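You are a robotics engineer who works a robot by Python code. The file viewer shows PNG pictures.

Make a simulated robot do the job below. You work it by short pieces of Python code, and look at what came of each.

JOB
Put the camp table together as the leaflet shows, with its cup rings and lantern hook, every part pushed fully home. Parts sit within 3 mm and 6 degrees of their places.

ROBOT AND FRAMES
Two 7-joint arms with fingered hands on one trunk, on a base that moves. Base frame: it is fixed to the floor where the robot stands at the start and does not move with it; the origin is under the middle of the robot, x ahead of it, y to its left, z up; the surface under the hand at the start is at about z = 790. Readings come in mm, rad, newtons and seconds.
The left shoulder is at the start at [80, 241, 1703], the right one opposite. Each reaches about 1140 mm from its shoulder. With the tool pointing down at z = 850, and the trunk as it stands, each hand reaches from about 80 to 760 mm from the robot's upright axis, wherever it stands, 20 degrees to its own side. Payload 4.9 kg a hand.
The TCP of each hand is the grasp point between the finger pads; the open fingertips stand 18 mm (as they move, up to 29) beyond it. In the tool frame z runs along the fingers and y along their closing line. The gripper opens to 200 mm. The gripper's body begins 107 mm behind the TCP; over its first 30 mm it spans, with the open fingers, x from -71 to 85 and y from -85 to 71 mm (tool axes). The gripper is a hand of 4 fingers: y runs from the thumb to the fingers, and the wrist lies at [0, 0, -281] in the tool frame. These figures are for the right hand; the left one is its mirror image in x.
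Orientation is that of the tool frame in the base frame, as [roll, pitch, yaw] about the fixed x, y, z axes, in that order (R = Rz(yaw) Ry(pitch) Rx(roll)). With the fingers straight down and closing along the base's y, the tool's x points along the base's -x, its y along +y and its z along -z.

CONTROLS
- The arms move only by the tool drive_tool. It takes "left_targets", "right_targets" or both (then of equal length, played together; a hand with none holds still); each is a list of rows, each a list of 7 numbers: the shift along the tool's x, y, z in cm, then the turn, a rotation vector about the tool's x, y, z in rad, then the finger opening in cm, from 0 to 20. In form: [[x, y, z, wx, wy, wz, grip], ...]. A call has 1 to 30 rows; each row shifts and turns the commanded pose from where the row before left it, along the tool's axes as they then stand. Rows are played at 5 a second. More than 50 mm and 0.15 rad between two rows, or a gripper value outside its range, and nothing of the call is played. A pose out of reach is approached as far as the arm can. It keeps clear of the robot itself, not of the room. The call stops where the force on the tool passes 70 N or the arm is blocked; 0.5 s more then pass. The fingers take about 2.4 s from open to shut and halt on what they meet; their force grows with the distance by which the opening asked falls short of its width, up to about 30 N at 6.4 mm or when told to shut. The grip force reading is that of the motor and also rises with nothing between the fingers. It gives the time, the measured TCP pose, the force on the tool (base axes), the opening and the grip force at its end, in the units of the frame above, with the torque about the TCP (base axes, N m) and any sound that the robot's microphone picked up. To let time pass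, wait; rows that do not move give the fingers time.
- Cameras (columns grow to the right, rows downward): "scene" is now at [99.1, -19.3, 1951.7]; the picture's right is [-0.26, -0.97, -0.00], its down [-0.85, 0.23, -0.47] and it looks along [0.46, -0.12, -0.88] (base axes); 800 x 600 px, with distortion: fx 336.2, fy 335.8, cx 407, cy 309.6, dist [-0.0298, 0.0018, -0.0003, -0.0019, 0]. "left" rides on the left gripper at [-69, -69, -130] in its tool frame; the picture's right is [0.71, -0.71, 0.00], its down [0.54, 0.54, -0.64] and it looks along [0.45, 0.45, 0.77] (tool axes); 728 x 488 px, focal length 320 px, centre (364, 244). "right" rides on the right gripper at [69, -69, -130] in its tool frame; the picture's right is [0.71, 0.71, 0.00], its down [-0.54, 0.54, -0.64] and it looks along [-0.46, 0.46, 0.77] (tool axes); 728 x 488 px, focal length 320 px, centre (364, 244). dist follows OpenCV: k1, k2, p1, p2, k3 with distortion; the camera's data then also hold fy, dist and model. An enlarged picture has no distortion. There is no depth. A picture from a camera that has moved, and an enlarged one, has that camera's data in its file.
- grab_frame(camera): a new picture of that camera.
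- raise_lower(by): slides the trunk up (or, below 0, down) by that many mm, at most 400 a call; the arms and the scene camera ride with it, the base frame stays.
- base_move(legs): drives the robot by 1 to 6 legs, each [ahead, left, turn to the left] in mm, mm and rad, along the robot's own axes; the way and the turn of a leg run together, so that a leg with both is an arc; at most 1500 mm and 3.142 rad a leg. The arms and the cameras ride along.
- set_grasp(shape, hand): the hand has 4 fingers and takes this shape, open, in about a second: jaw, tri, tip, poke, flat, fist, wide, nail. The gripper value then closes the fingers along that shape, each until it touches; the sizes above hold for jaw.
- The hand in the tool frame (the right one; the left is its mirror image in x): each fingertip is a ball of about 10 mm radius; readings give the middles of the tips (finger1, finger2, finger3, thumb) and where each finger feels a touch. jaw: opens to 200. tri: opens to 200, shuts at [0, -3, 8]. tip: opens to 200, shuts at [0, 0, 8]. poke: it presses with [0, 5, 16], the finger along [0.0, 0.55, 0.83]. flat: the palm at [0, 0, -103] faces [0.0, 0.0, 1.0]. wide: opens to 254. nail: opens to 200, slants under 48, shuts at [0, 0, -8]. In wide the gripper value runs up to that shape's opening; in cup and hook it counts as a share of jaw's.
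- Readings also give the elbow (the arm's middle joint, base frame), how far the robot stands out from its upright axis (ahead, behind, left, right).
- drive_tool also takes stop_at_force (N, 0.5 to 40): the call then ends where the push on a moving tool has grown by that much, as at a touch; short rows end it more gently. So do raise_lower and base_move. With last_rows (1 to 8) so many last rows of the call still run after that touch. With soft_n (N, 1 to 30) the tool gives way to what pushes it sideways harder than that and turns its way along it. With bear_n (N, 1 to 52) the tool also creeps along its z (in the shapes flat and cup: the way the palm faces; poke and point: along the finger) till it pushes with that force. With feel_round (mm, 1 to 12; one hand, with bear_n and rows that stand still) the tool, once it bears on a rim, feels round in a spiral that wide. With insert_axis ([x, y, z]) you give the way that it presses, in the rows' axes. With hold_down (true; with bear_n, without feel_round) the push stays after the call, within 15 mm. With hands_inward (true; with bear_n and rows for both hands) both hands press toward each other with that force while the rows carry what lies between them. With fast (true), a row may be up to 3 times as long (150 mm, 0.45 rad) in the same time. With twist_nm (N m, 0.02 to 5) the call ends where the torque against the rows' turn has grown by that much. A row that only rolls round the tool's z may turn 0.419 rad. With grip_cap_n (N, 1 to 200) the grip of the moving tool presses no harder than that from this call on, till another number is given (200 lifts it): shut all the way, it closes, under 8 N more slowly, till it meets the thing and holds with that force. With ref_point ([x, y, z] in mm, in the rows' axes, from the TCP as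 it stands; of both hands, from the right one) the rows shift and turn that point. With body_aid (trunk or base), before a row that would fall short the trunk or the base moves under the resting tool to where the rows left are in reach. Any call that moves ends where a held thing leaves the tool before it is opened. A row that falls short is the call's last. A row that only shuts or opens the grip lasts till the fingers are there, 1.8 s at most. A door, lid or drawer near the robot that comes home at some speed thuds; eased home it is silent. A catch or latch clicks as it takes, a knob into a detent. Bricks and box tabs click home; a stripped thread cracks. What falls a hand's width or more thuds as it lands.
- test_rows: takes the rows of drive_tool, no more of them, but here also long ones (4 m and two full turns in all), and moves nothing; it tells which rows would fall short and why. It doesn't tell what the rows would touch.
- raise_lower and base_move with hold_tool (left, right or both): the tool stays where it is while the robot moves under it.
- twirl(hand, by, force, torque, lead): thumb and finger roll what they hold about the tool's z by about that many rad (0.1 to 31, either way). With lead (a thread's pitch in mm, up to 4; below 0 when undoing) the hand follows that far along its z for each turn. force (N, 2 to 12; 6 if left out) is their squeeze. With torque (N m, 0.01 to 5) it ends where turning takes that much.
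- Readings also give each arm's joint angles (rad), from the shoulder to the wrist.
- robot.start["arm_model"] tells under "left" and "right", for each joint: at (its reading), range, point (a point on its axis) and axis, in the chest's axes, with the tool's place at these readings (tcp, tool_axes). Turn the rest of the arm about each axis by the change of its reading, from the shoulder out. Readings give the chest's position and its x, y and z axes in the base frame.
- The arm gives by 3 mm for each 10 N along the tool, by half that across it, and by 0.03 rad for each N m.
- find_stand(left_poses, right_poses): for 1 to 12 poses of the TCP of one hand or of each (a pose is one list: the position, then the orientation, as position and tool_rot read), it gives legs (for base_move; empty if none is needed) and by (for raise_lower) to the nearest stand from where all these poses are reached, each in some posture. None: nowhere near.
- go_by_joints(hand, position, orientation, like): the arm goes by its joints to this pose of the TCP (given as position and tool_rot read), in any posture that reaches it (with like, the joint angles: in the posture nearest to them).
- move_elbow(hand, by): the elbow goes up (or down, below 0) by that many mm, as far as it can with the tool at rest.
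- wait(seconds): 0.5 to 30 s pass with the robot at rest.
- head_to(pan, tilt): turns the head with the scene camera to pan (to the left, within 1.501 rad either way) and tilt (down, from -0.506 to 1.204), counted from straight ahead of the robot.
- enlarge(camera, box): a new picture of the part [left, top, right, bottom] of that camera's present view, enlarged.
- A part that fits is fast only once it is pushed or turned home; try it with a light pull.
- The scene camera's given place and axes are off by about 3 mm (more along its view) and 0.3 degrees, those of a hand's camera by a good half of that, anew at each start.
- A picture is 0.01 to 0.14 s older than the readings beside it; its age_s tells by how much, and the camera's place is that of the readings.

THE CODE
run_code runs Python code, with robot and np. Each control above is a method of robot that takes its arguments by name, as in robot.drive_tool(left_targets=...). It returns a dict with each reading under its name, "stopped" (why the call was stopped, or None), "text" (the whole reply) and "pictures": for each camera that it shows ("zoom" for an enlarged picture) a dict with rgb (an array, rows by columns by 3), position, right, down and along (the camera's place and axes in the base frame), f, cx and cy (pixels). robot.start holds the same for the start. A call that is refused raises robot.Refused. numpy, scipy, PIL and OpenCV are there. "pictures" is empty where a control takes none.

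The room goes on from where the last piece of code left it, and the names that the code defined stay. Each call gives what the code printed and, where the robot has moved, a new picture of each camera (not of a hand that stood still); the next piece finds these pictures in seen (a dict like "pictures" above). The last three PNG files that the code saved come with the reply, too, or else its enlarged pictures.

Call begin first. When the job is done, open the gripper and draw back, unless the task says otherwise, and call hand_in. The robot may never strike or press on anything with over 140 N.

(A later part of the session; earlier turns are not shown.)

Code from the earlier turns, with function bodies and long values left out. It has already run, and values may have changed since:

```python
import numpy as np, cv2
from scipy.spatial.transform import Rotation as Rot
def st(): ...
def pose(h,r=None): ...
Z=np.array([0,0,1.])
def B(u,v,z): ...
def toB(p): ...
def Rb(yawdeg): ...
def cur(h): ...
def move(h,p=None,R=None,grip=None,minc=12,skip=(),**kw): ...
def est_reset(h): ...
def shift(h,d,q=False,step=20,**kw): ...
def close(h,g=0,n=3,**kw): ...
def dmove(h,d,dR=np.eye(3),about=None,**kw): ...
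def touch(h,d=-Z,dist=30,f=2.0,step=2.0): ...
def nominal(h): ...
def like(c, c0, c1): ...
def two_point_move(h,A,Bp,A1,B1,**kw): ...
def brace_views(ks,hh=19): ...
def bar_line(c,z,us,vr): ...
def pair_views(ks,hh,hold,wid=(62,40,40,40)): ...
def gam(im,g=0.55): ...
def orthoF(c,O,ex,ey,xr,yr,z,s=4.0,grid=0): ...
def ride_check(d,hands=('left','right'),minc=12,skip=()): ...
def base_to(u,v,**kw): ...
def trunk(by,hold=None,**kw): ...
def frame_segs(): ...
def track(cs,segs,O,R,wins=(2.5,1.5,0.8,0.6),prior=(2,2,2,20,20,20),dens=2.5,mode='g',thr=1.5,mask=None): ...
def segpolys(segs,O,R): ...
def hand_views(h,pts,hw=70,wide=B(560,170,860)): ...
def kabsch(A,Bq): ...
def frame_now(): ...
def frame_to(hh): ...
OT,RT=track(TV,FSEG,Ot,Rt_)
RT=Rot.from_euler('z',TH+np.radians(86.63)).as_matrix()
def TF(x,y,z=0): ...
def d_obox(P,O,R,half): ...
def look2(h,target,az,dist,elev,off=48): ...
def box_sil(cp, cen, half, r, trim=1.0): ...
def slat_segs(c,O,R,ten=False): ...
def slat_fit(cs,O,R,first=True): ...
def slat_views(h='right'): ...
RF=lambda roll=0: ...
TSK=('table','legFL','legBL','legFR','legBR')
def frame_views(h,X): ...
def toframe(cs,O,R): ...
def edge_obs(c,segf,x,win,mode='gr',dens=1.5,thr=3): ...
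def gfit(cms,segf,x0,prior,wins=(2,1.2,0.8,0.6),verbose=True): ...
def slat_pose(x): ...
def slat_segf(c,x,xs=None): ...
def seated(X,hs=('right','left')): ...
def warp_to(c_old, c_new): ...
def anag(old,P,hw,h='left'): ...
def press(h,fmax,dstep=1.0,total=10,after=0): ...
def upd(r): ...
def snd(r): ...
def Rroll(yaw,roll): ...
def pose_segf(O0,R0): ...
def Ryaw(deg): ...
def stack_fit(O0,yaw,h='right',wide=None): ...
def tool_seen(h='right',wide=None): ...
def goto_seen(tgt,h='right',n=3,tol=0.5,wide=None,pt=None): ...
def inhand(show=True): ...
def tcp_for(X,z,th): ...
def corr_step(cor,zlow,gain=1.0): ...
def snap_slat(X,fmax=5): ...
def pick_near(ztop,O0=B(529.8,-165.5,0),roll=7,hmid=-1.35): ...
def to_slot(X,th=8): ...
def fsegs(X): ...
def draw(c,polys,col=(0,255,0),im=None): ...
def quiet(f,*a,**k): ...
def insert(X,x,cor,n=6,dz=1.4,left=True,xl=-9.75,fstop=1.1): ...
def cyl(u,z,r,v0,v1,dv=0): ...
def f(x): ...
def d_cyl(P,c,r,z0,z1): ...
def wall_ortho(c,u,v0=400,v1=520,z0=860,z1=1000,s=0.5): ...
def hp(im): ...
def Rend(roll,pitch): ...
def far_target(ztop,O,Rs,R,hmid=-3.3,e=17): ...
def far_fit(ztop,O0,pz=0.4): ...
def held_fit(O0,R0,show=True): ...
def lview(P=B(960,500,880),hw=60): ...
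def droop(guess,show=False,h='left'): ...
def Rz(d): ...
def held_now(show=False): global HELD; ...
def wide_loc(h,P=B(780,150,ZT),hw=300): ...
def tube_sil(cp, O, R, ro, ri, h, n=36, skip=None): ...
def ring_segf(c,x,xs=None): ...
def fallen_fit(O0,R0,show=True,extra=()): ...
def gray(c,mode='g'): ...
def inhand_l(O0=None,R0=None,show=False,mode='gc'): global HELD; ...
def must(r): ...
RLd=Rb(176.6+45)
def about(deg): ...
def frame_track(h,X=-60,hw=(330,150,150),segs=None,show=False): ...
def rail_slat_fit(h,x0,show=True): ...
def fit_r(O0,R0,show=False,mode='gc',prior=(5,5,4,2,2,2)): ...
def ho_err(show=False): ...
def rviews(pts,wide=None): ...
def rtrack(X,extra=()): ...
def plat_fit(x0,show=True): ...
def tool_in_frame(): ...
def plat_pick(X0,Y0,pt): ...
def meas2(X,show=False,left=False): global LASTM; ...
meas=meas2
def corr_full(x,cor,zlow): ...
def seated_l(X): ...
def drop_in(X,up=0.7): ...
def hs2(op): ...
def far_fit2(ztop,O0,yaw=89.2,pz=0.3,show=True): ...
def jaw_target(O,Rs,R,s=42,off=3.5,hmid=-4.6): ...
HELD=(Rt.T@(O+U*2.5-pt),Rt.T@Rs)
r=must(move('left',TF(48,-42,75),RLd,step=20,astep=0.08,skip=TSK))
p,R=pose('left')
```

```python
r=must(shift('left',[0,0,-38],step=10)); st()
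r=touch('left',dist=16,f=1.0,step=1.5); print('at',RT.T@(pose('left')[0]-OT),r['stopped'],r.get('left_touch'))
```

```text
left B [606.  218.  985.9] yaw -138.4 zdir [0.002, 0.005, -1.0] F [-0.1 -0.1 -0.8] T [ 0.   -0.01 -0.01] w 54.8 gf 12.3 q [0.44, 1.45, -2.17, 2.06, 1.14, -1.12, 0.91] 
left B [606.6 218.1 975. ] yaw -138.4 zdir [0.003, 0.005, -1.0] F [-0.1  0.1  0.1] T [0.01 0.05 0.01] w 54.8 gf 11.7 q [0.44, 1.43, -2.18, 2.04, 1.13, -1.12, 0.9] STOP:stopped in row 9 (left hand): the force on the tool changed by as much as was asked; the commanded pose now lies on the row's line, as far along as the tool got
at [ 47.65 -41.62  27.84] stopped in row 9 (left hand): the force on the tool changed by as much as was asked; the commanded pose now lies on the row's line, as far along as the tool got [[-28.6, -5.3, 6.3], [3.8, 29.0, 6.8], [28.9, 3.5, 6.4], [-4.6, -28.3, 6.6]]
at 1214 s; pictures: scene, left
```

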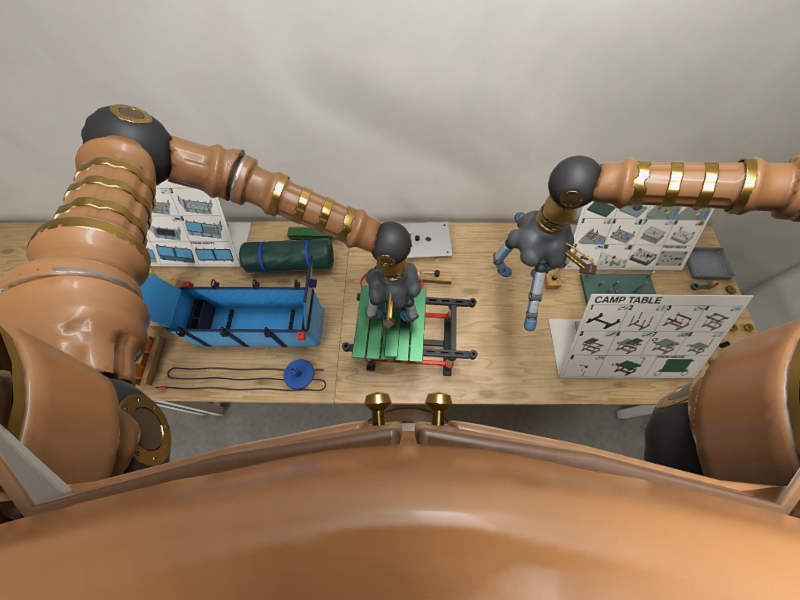

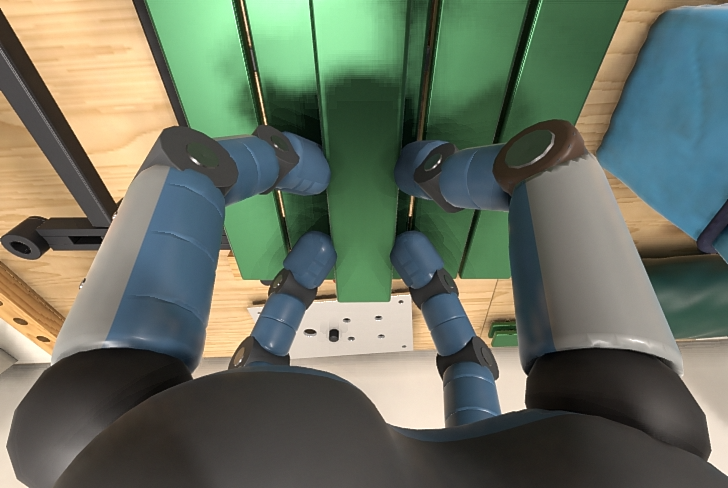

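```python
close('left',6.6,3); st()
must(shift('left',[0,0,70],step=12))
move('left',B(600,330,1200),Rb(200),grip=14,skip=TSK)
move('left',B(600,450,1220),Rb(200))
move('right',TF(48,0,130),RF(5),skip=TSK)
move('right',TF(48,0,56),RF(5),skip=TSK,step=20)
st()
xs,(pt,Rt)=plat_fit([48,0,23.8,0,0,0])
```

```text
left B [606.7 218.2 974.8] yaw -138.4 zdir [0.003, 0.005, -1.0] F [ 0.2 -0.3  0.3] T [ 0.02  0.01 -0.02] w 66.1 gf 0.0 q [0.44, 1.43, -2.18, 2.04, 1.12, -1.12, 0.9] 
   tips [[-43.1, 0.0, 7.5], [-0.6, 42.3, 7.9], [43.0, 0.3, 8.2], [0.5, -43.3, 7.6]]
left B [ 606.4  217.4 1044.5] yaw -138.4 zdir [0.004, 0.003, -1.0] F [ 0.5 -0.4  0. ] T [ 0.03  0.02 -0.03] w 66.3 gf 0.0 q [0.47, 1.52, -2.09, 2.14, 1.22, -1.18, 0.91] 
left B [ 600.4  329.6 1199.9] yaw -160.2 zdir [0.004, -0.006, -1.0] F [ 0.  -0.8 -0.5] T [ 0.03 -0.    0.  ] w 139.9 gf 0.1 q [0.8, 1.83, -1.89, 2.39, 1.52, -1.16, 0.33] 
left B [ 601.5  449.7 1219.9] yaw -160.2 zdir [0.002, -0.006, -1.0] F [ 0.2 -0.   0.2] T [-0.01  0.02  0.  ] w 140.4 gf 0.1 q [1.13, 1.88, -1.85, 2.42, 1.57, -1.14, 0.02] 
right B [ 565.1  221.1 1077.9] yaw -3.1 zdir [0.003, 0.081, -0.997] F [ 0.2 -0.1  0.6] T [-0.02  0.01  0.01] w 46.3 gf 0.1 q [0.46, 1.32, -1.9, 2.2, 1.15, -1.38, 0.3] 
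right B [ 565.2  220.5 1002.7] yaw -3.6 zdir [0.005, 0.088, -0.996] F [ 0.2 -1.2  0.6] T [ 0.    0.02 -0.03] w 46.3 gf 0.2 q [0.46, 1.24, -2.01, 2.11, 1.02, -1.31, 0.29] 
loc n 156 corr [-0.4   0.56  0.57  0.59 -0.96 -0.09] med 0.13
track shift [0.64 0.3  0.39] rot mrad [ 0.25 -0.09  2.51] n 148 med 0.18
gfit [(66, 0.1), (72, 0.13), (118, 0.33), (126, 0.29), (90, 0.2), (89, 0.28)]
slat [46.35 -2.83 24.33 -0.46 -0.11 -0.19]
at 1225 s; pictures: scene, right, left, s.png
```

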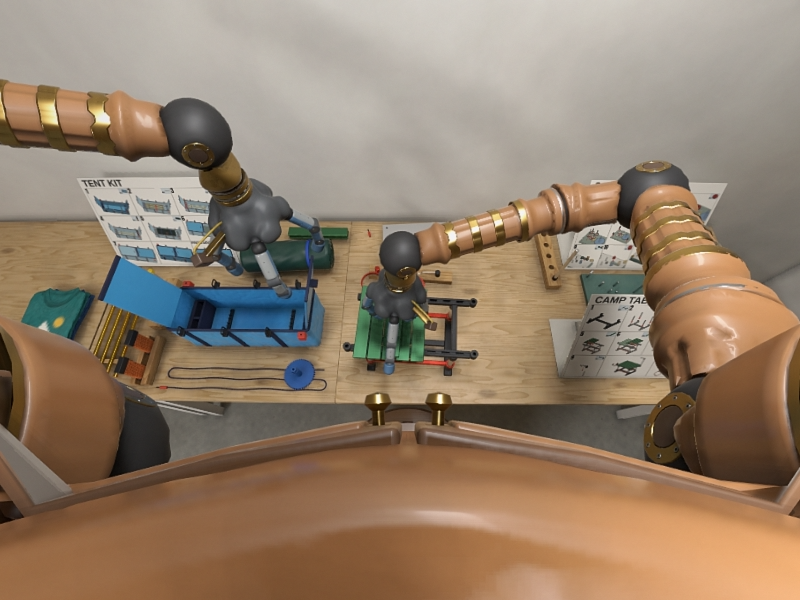

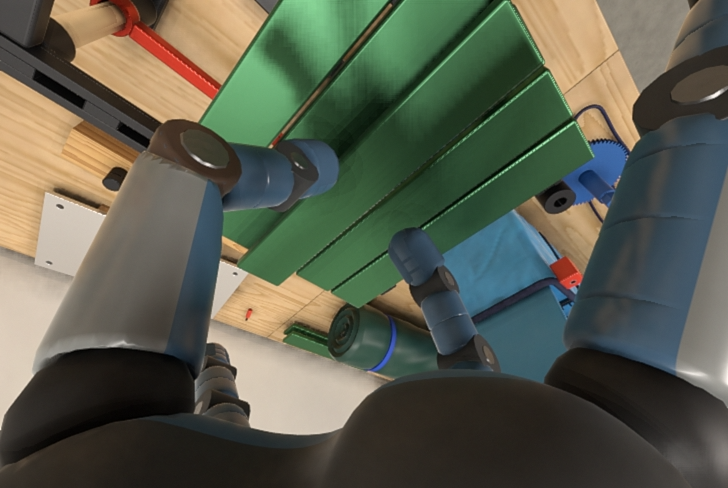

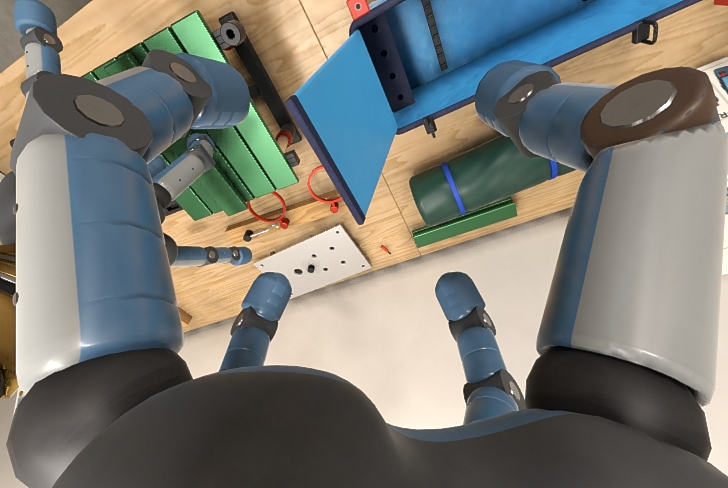

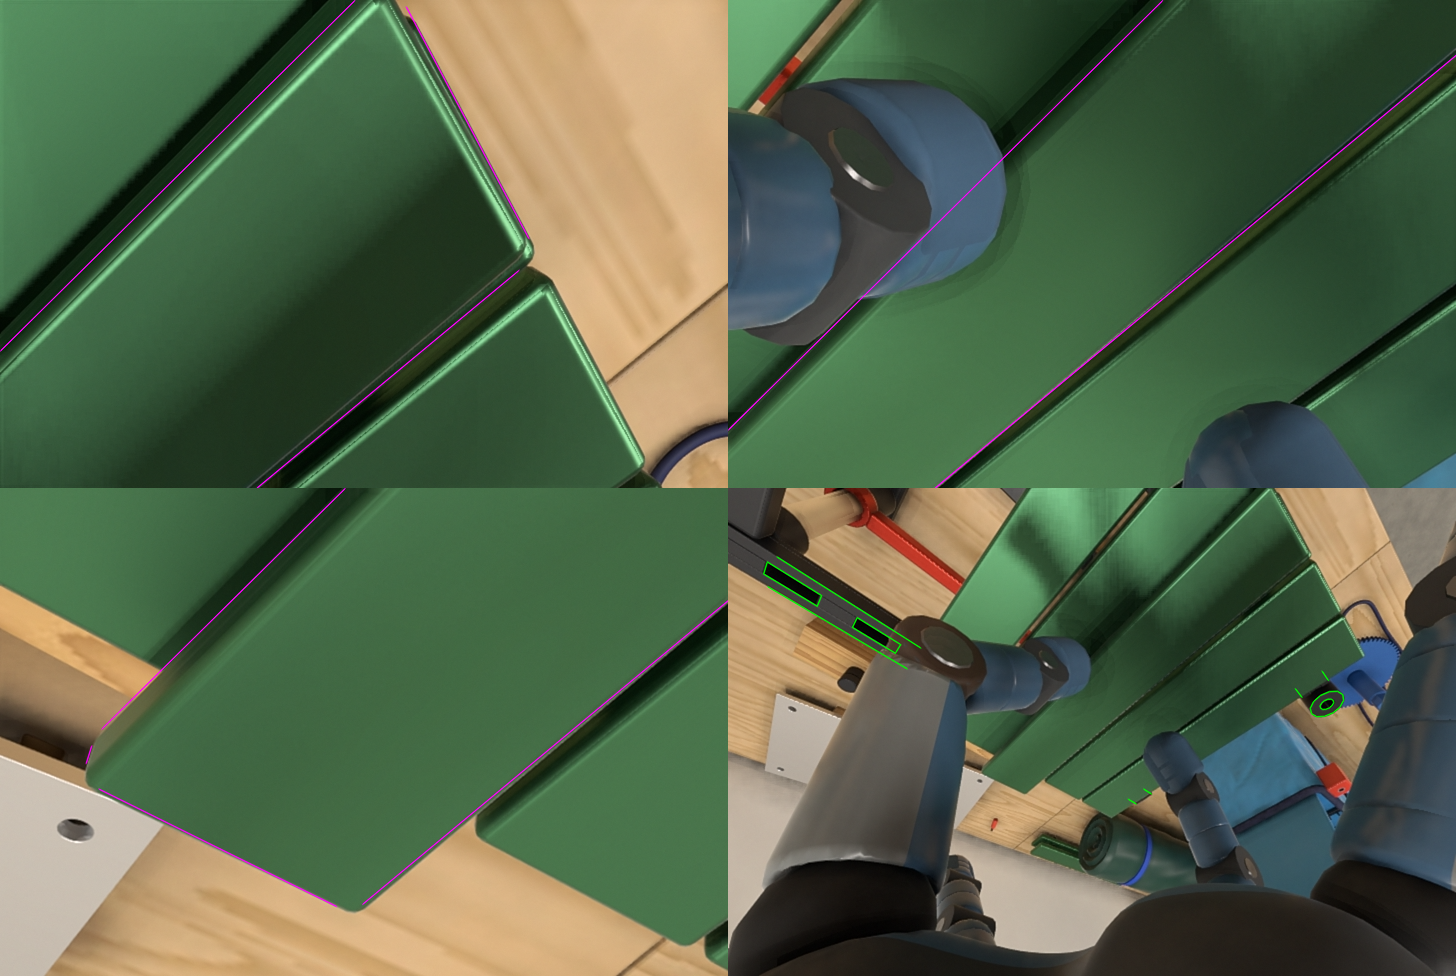

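```python
r=plat_pick(45.7,-2.8,pt)
X=-55.1
print(r['right_fingertips'])
```

```text
err [ 0.3  -0.3  -7.36]
  err [-0.92  0.53  0.51]
  err [ 0.55 -0.32  0.02]
right B [566.5 219.5 977.9] yaw -3.6 zdir [0.007, 0.088, -0.996] F [-0.3  0.1 -0.2] T [-0.03  0.04  0.03] w 34.6 gf 5.6 q [0.46, 1.21, -2.05, 2.07, 0.98, -1.28, 0.27] 
   tips [[126.3, 0.3, 1.3], [0.1, 26.4, 7.5], [-124.4, -0.4, 0.8], [-0.5, -25.1, 7.5]]
[None, [0.5, 18.2, 8.4], None, [0.0, -16.8, 7.6]] 34.6
[[116.7, 0.4, 7.6], [0.1, 26.4, 7.5], [-116.6, 0.0, 6.2], [-0.5, -25.1, 7.5]]
at 1233 s; pictures: scene, right, 3262_zoom.png, 3264_zoom.png, 3266_zoom.png
```

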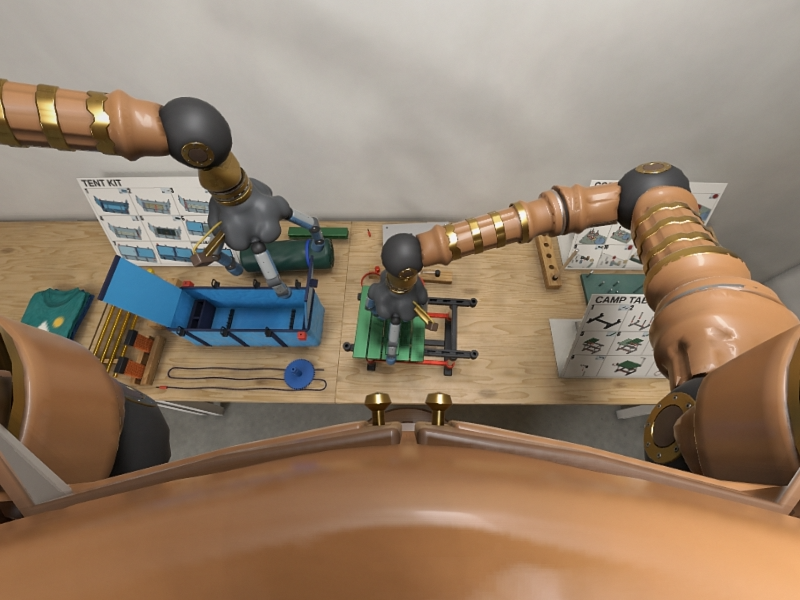

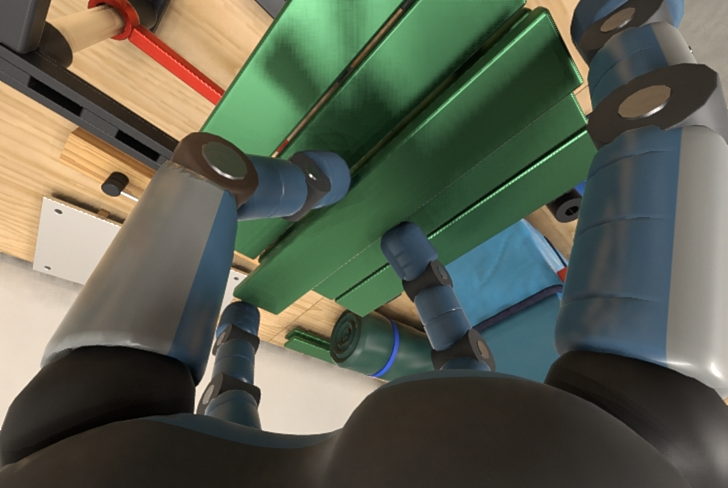

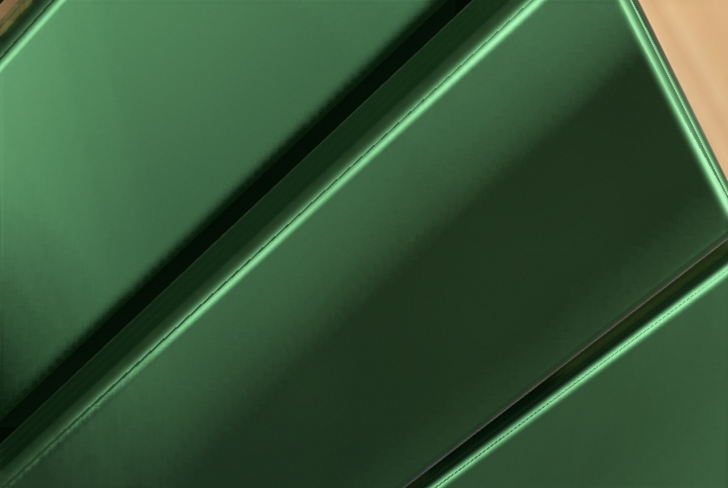

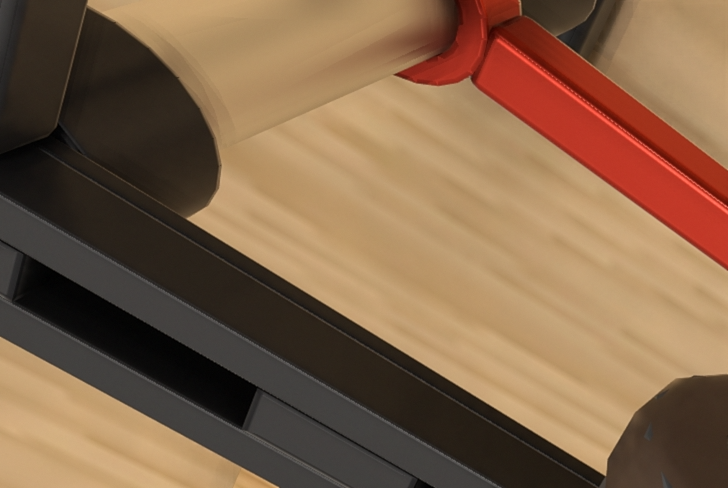

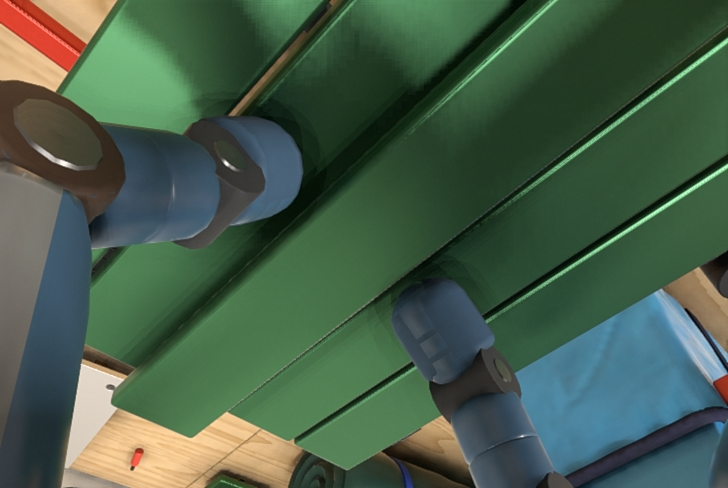

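```python
INH=[0,0,7.2,-5]
p,R=tcp_for(X,40,8); must(move('right',p,R,skip=TSK,step=15,astep=0.05))
p,R=tcp_for(X,24,8); must(move('right',p,R,skip=TSK,step=6))
move('left',B(575,345,1165),Rb(135),grip=14)
st();st()
x,cor=meas(X,True,True)
```

```text
right B [558.6 113.2 994.2] yaw -3.2 zdir [0.014, 0.224, -0.974] F [ 0.1 -0.2 -0.5] T [ 0.01 -0.04  0.03] w 34.6 gf 6.2 q [0.82, 1.3, -2.18, 2.26, 0.92, -1.09, 0.11] 
right B [558.5 114.8 978.7] yaw -3.2 zdir [0.011, 0.22, -0.975] F [ 0.4  0.3 -0.4] T [-0.03  0.02 -0.01] w 34.6 gf 6.0 q [0.82, 1.27, -2.2, 2.23, 0.9, -1.08, 0.1] 
left B [ 574.5  345.  1165.1] yaw 134.8 zdir [-0.005, 0.002, -1.0] F [ 0.1  0.  -0.1] T [0.   0.   0.02] w 140.4 gf 0.0 q [0.81, 1.79, -1.98, 2.44, 1.4, -1.14, -0.75] 
loc n 480 corr [ 0.14  1.44 -0.48 -0.56  1.82  0.97] med 0.12
track shift [-0.15 -0.3   0.93] rot mrad [-1.46 -0.7   1.34] n 219 med 0.24
gfit [(57, 0.03), (143, 0.18), (94, 0.12)]
slat [-57.15  -2.27  26.2    0.87  -9.77   0.89] hand [-57.38  -0.75  24.6    0.03  -8.02   0.09]
loc n 355 corr [-0.14  0.43  0.16  0.27 -1.58 -1.8 ] med 0.11
track shift [0.48 0.1  0.92] rot mrad [-1.63 -0.32  2.41] n 225 med 0.14
gfit [(59, 0.18), (131, 0.15), (95, 0.13), (91, 0.07), (109, 0.05), (110, 0.05)]
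both [-56.69  -2.05  25.56   0.49  -8.69   0.7 ]
   front tenon corners [array([-10.16,  -2.02,   9.08]), array([ 9.81, -1.79, 12.13])]
   back tenon corners [array([-8.26, -2.01,  7.95]), array([11.71, -1.78, 11.  ])]
at 1239 s; pictures: scene, right, left, m.png
```

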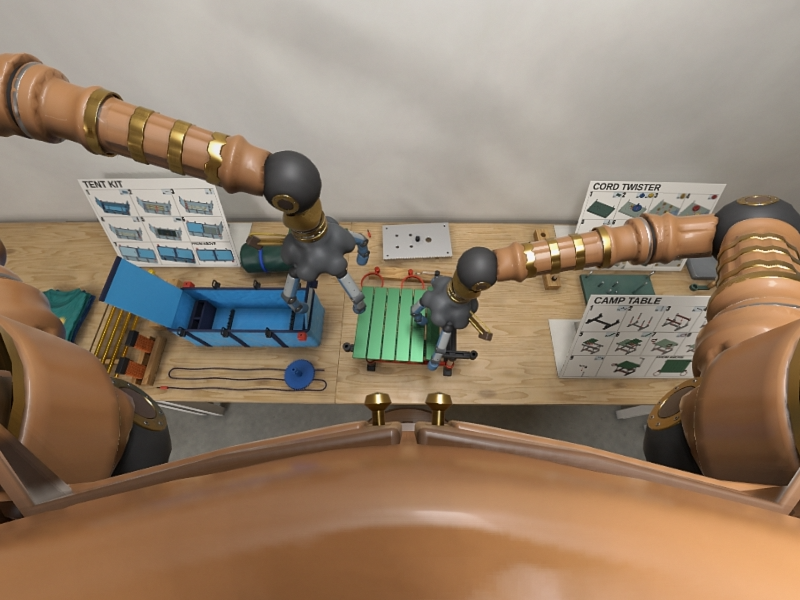

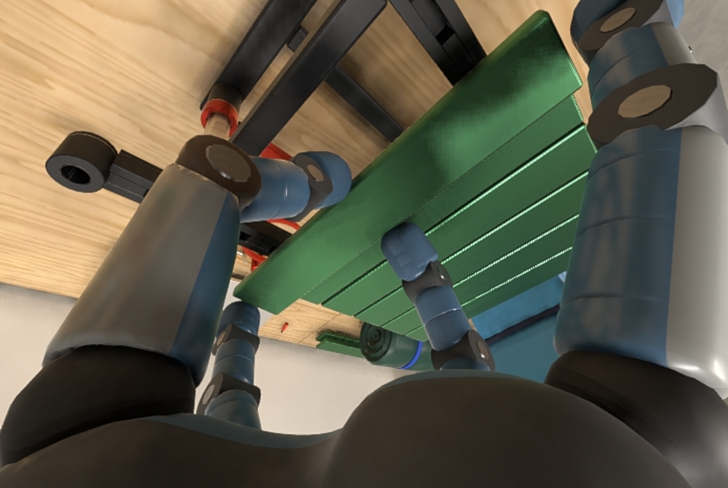

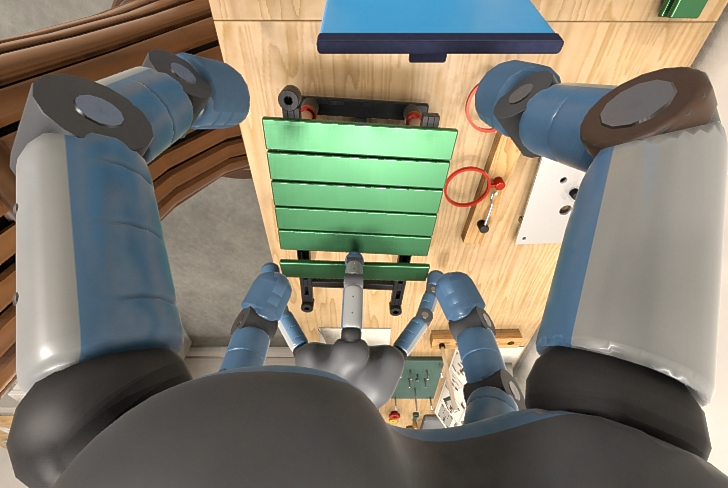

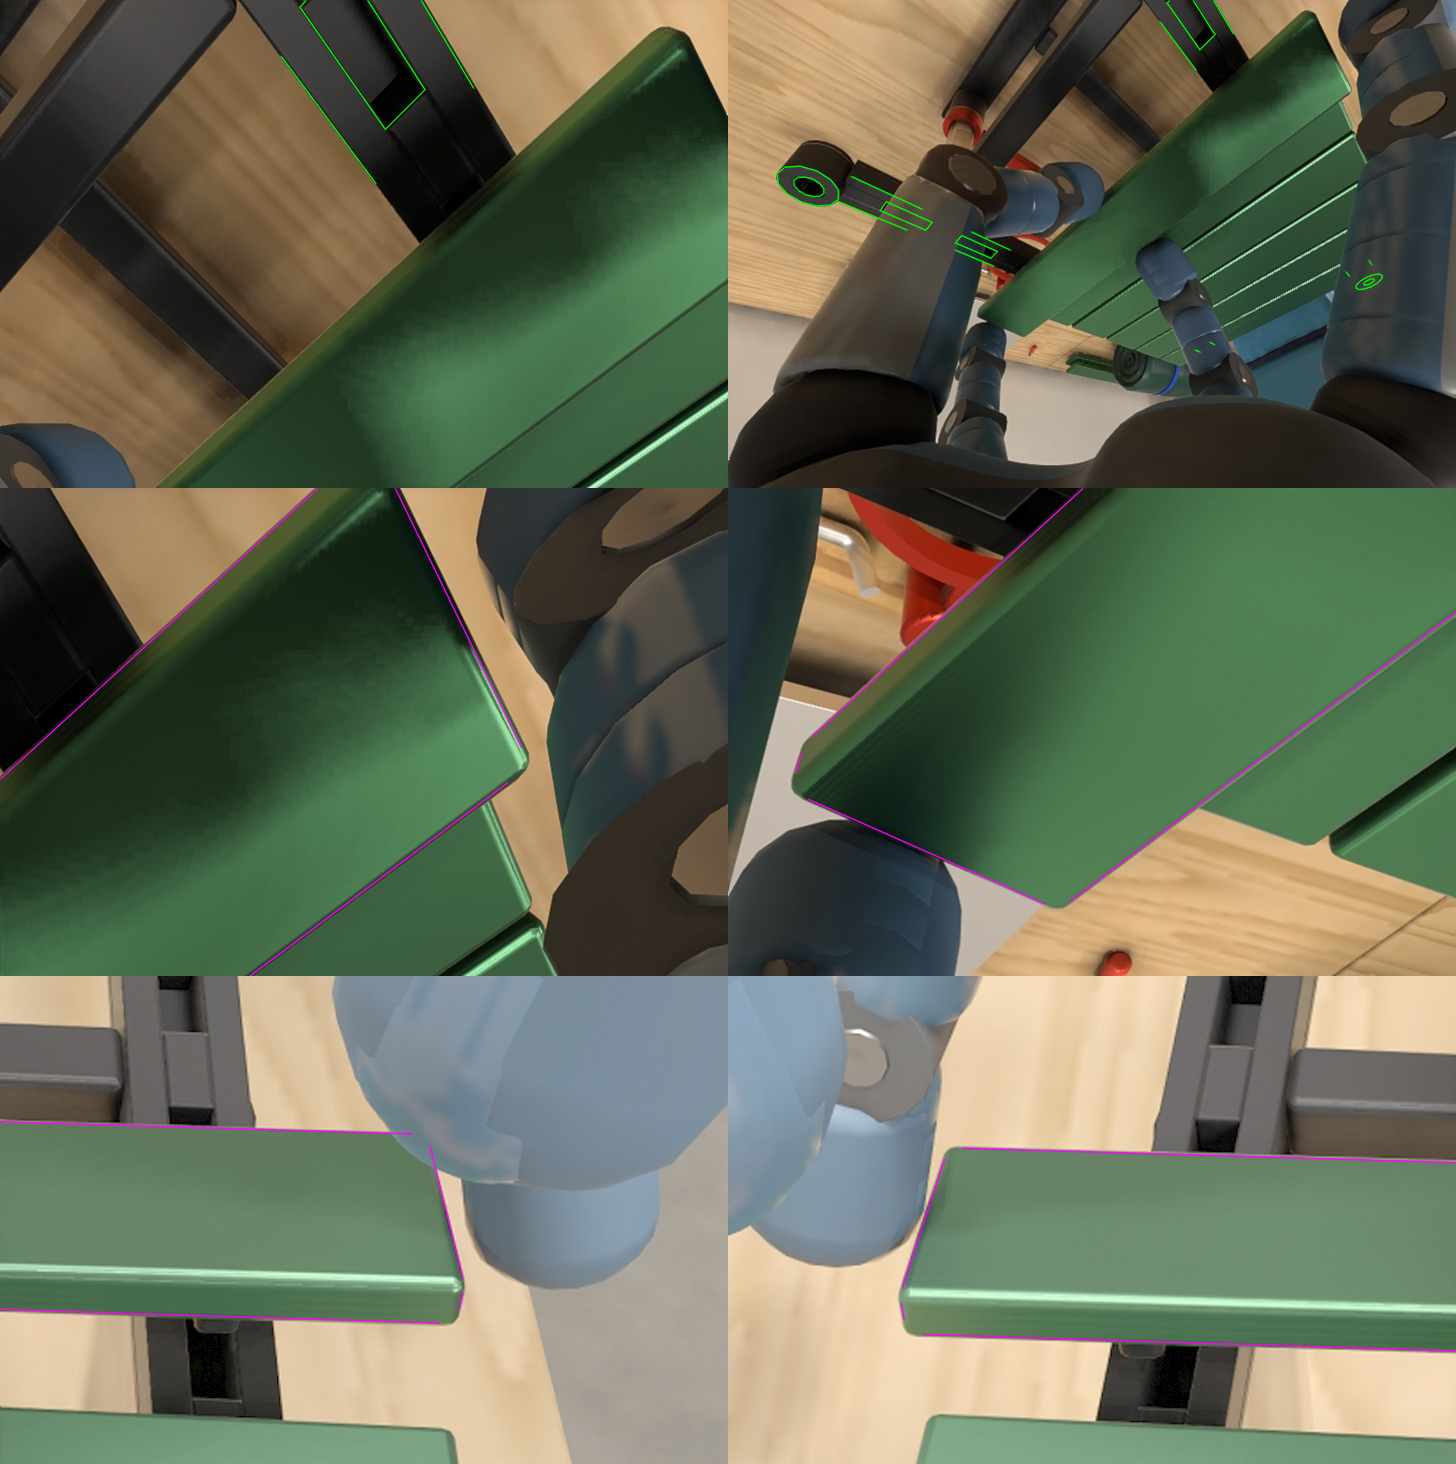

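```python
x,cor=corr_full(x,cor,4.5)
x,cor=corr_full(x,cor,2.0)
print(cor)
ok=abs(cor[:,:,1]).max()<0.7 and abs(cor[:,0,0]+9.75).max()<0.9
print(ok)
if ok:
    x,cor=insert(X,x,cor,n=7,dz=1.2,fstop=0.6)
    x,cor=meas(X,True,True)
```

```text
slat [-56.78   0.57  21.71   0.79  -7.42   0.93] low [-10.94   0.63   5.79] [-8.39  0.66  3.89]
slat [-57.19  -0.77  19.74   1.28  -7.44  -0.7 ] low [-9.28 -0.32  4.59] [-10.87  -0.27   1.14]
[[[ -9.28  -0.32   4.59]
  [ 10.75  -0.59   7.2 ]]

 [[-10.87  -0.27   1.14]
  [  9.16  -0.54   3.76]]]
False
at 1242 s; pictures: scene, right, 3372_zoom.png, 3374_zoom.png, 3376_zoom.png
```

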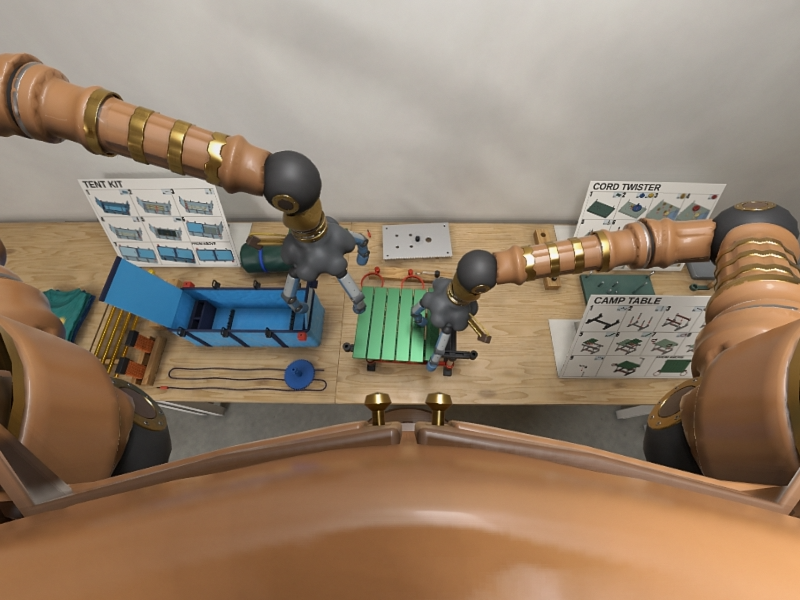

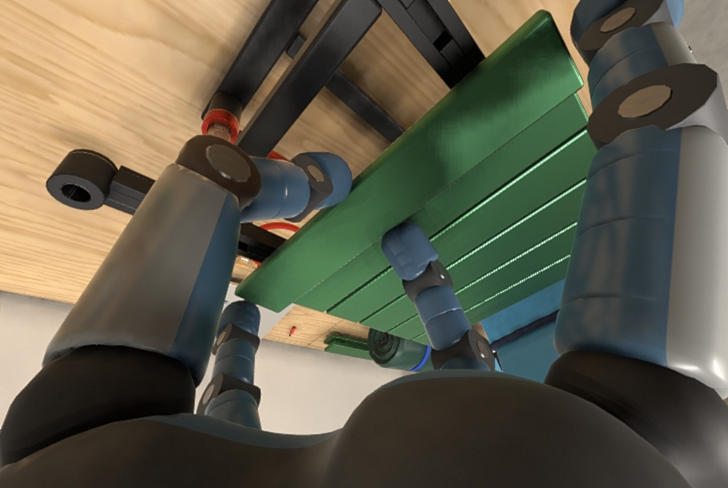

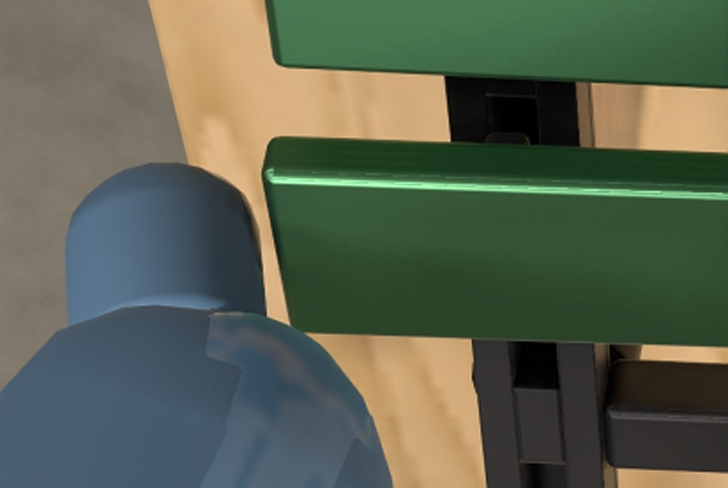

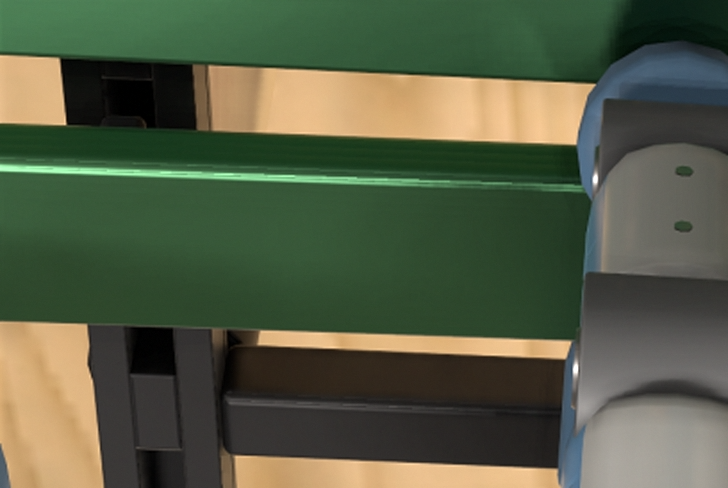

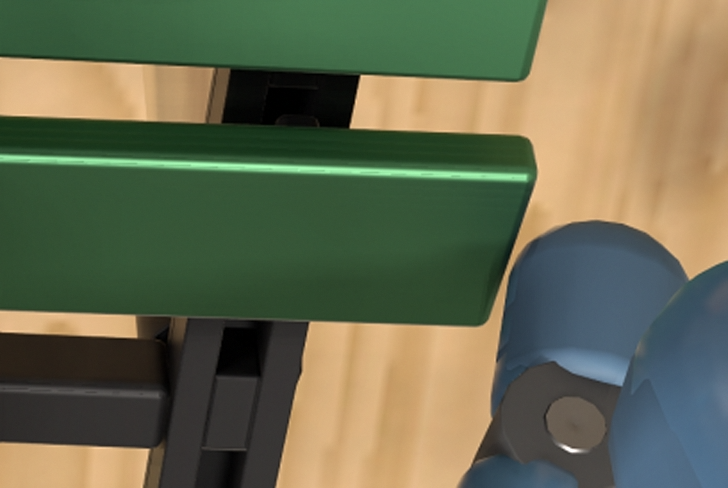

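```python
x2=x.copy(); x2[5]=-0.45
x,cor=corr_full(x2,cor,2.0)
print(cor)
ok=abs(cor[:,:,1]).max()<0.7 and abs(cor[:,0,0]+9.75).max()<0.9
print(ok)
if ok:
    x,cor=insert(X,x,cor,n=7,dz=1.2,fstop=0.6)
    x,cor=meas(X,True,True)
```

```text
slat [-57.05  -0.83  21.01   1.41  -7.45  -0.2 ] low [-9.79 -0.42  5.98] [-10.08  -0.37   2.29]
[[[ -9.79  -0.42   5.98]
  [ 10.24  -0.52   8.6 ]]

 [[-10.08  -0.37   2.29]
  [  9.95  -0.48   4.9 ]]]
True
d [ 0.13  0.24 -1.2 ] F [-0.3  0.3 -0.5] low [-9.65 -0.09  4.92] [-9.92 -0.04  1.35] high z [7.53 3.96] roll -7.4
d [ 0.02  0.01 -1.2 ] F [-0.   0.2 -0.3] low [-9.29 -0.34  3.69] [-9.66 -0.29 -0.08] high z [6.33 2.57] roll -7.5
d [-0.19  0.19 -1.2 ] F [-0.2  0.2 -0.1] low [-9.39  0.18  2.25] [-9.86  0.23 -1.44] high z [4.94 1.24] roll -7.6
d [-0.09 -0.17 -1.2 ] F [ 0.3 -0.2  0. ] low [-10.12  -0.06   0.6 ] [-10.02  -0.02  -2.61] high z [3.62 0.41] roll -8.6
d [ 0.22 -0.02 -1.2 ] F [-0.2 -0.4 -0.2] low [-9.72 -0.25 -0.34] [-9.76 -0.21 -3.62] high z [ 2.73 -0.56] roll -8.7
d [-0.01  0.12 -1.2 ] F [-0.6  0.1  3.2] low [-9.68 -0.32 -1.17] [-9.8  -0.29 -3.9 ] high z [ 1.91 -0.83] roll -8.8
loc n 426 corr [-0.15  0.54  0.79  0.02  1.22 -0.37] med 0.12
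track shift [-0.06 -0.22  0.76] rot mrad [-0.84 -0.59  0.7 ] n 227 med 0.19
gfit [(58, 0.03), (130, 0.08), (91, 0.07)]
slat [-57.46  -0.75  14.95   1.21 -10.17  -0.02] hand [-57.24   0.55  14.14   0.11  -8.08  -1.22]
loc n 332 corr [-0.14  0.06 -0.09  0.   -1.62 -1.23] med 0.11
track shift [0.52 0.54 1.16] rot mrad [-1.81 -0.74  1.97] n 249 med 0.12
gfit [(58, 0.12), (142, 0.29), (93, 0.18), (94, 0.09), (109, 0.06), (110, 0.04)]
both [-57.17  -0.63  14.61   1.04  -8.79  -0.12]
   front tenon corners [array([-9.6 , -0.32, -1.09]), array([10.36, -0.39,  1.99])]
   back tenon corners [array([-9.7, -0.3, -3.8]), array([10.26, -0.37, -0.72])]
at 1250 s; pictures: scene, right, m.png
```

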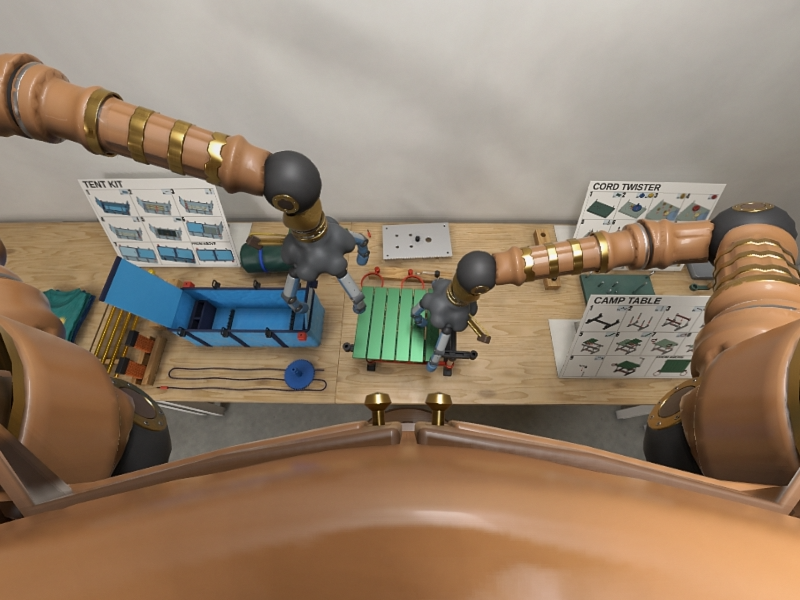

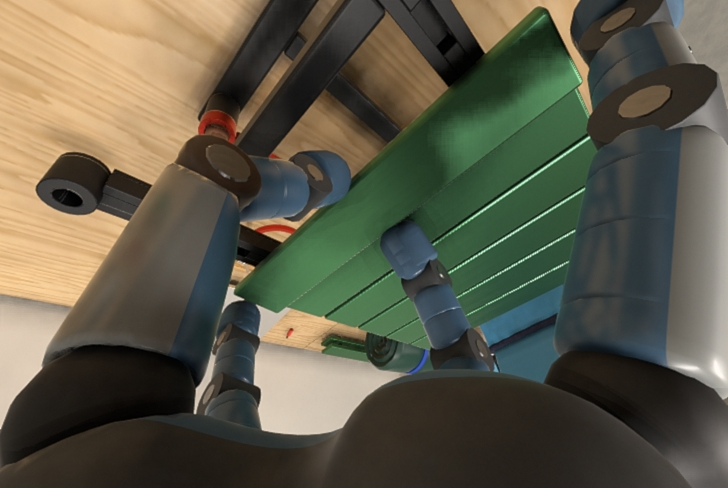

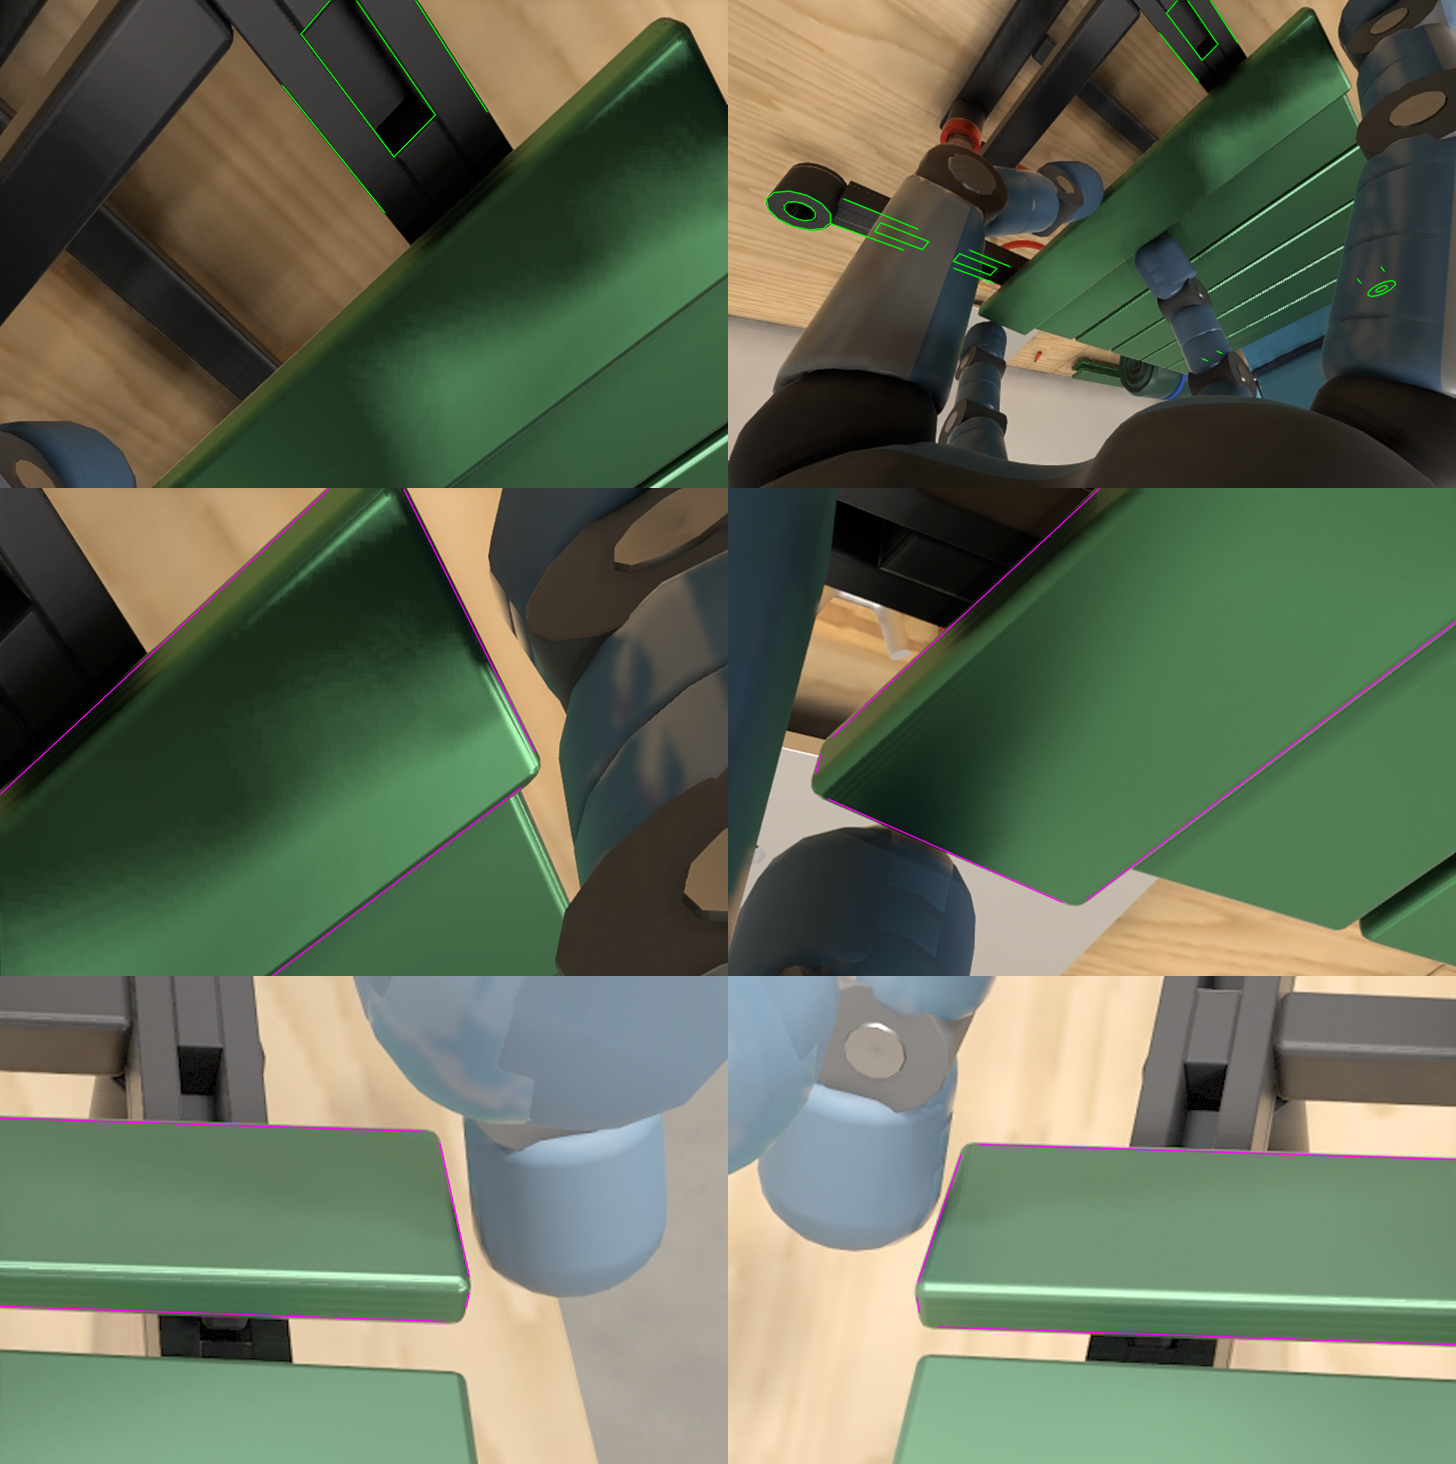

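```python
Os,Rs=slat_pose(x)
dR=Rot.from_rotvec(RT@np.radians([-1.0,-1.5,0])).as_matrix()
dmove('right',Z*0.3,dR,about=TF(X-9.7,0,-2.4),q=True);r=st();r=st();print(RT.T@np.array(r['right_mean force']))
x,cor=quiet(meas,X,False,True);print(x,cor)
```

```text
[0.31 0.02 0.21]
[-57.49   0.02  14.27   0.3   -8.91  -0.  ] [[[-9.96  0.1  -2.42]
  [10.    0.09  0.7 ]]

 [[-9.91  0.1  -3.19]
  [10.05  0.09 -0.06]]]
at 1251 s; pictures: scene, 3662_zoom.png, 3664_zoom.png, 3666_zoom.png
```

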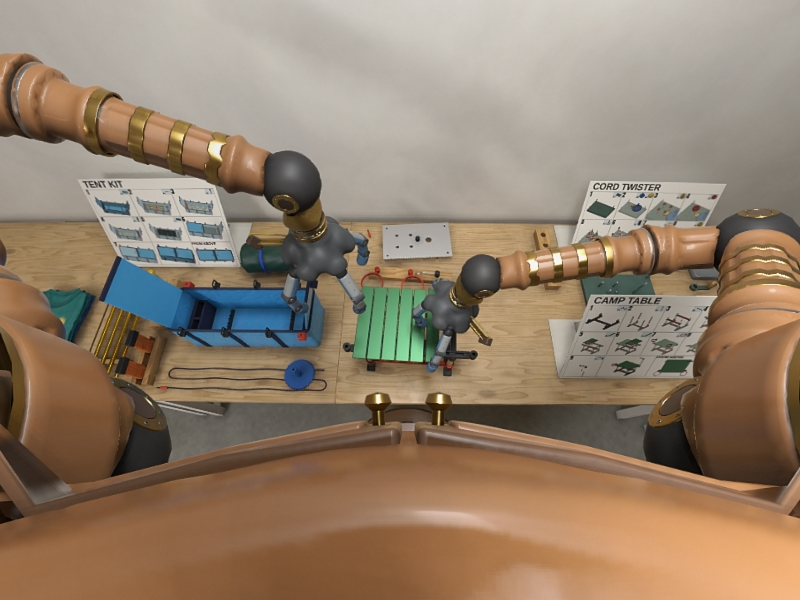

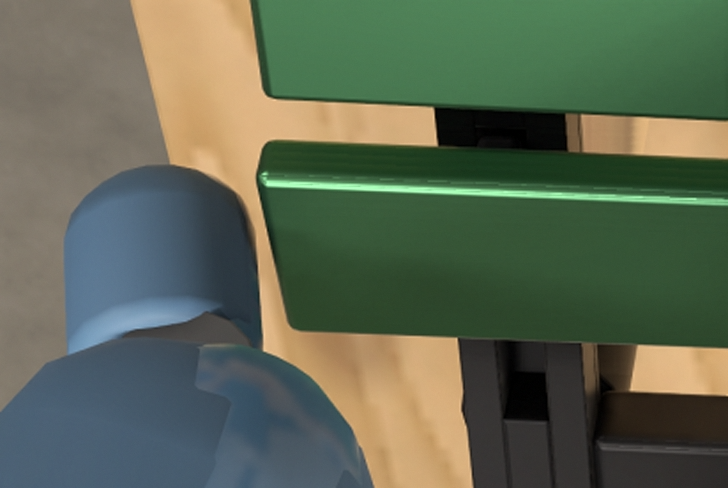

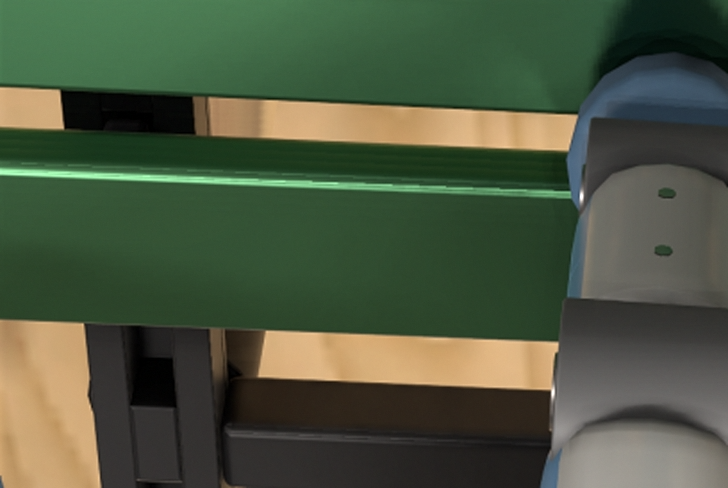

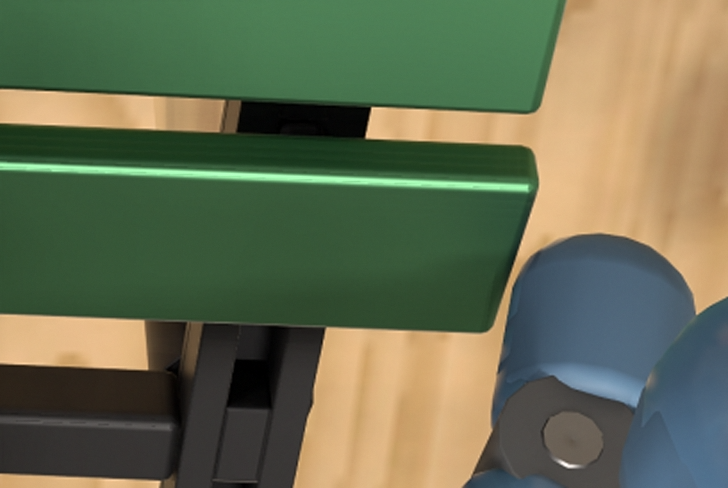

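```python
drop_in(X,up=0.3)
```

```text
right B [555.8 114.1 969.4] yaw -4.4 zdir [0.037, 0.247, -0.968] F [ 0.1 -0.6 -1.2] T [-0.   -0.02  0.04] w 39.6 gf 0.1 q [0.84, 1.25, -2.24, 2.22, 0.83, -1.04, 0.13] 
   tips [[143.0, -0.2, -10.2], [0.2, 30.2, 8.5], [-144.8, -0.2, -12.5], [-0.3, -29.4, 8.0]]
at 1254 s; pictures: scene, right, a.png
```

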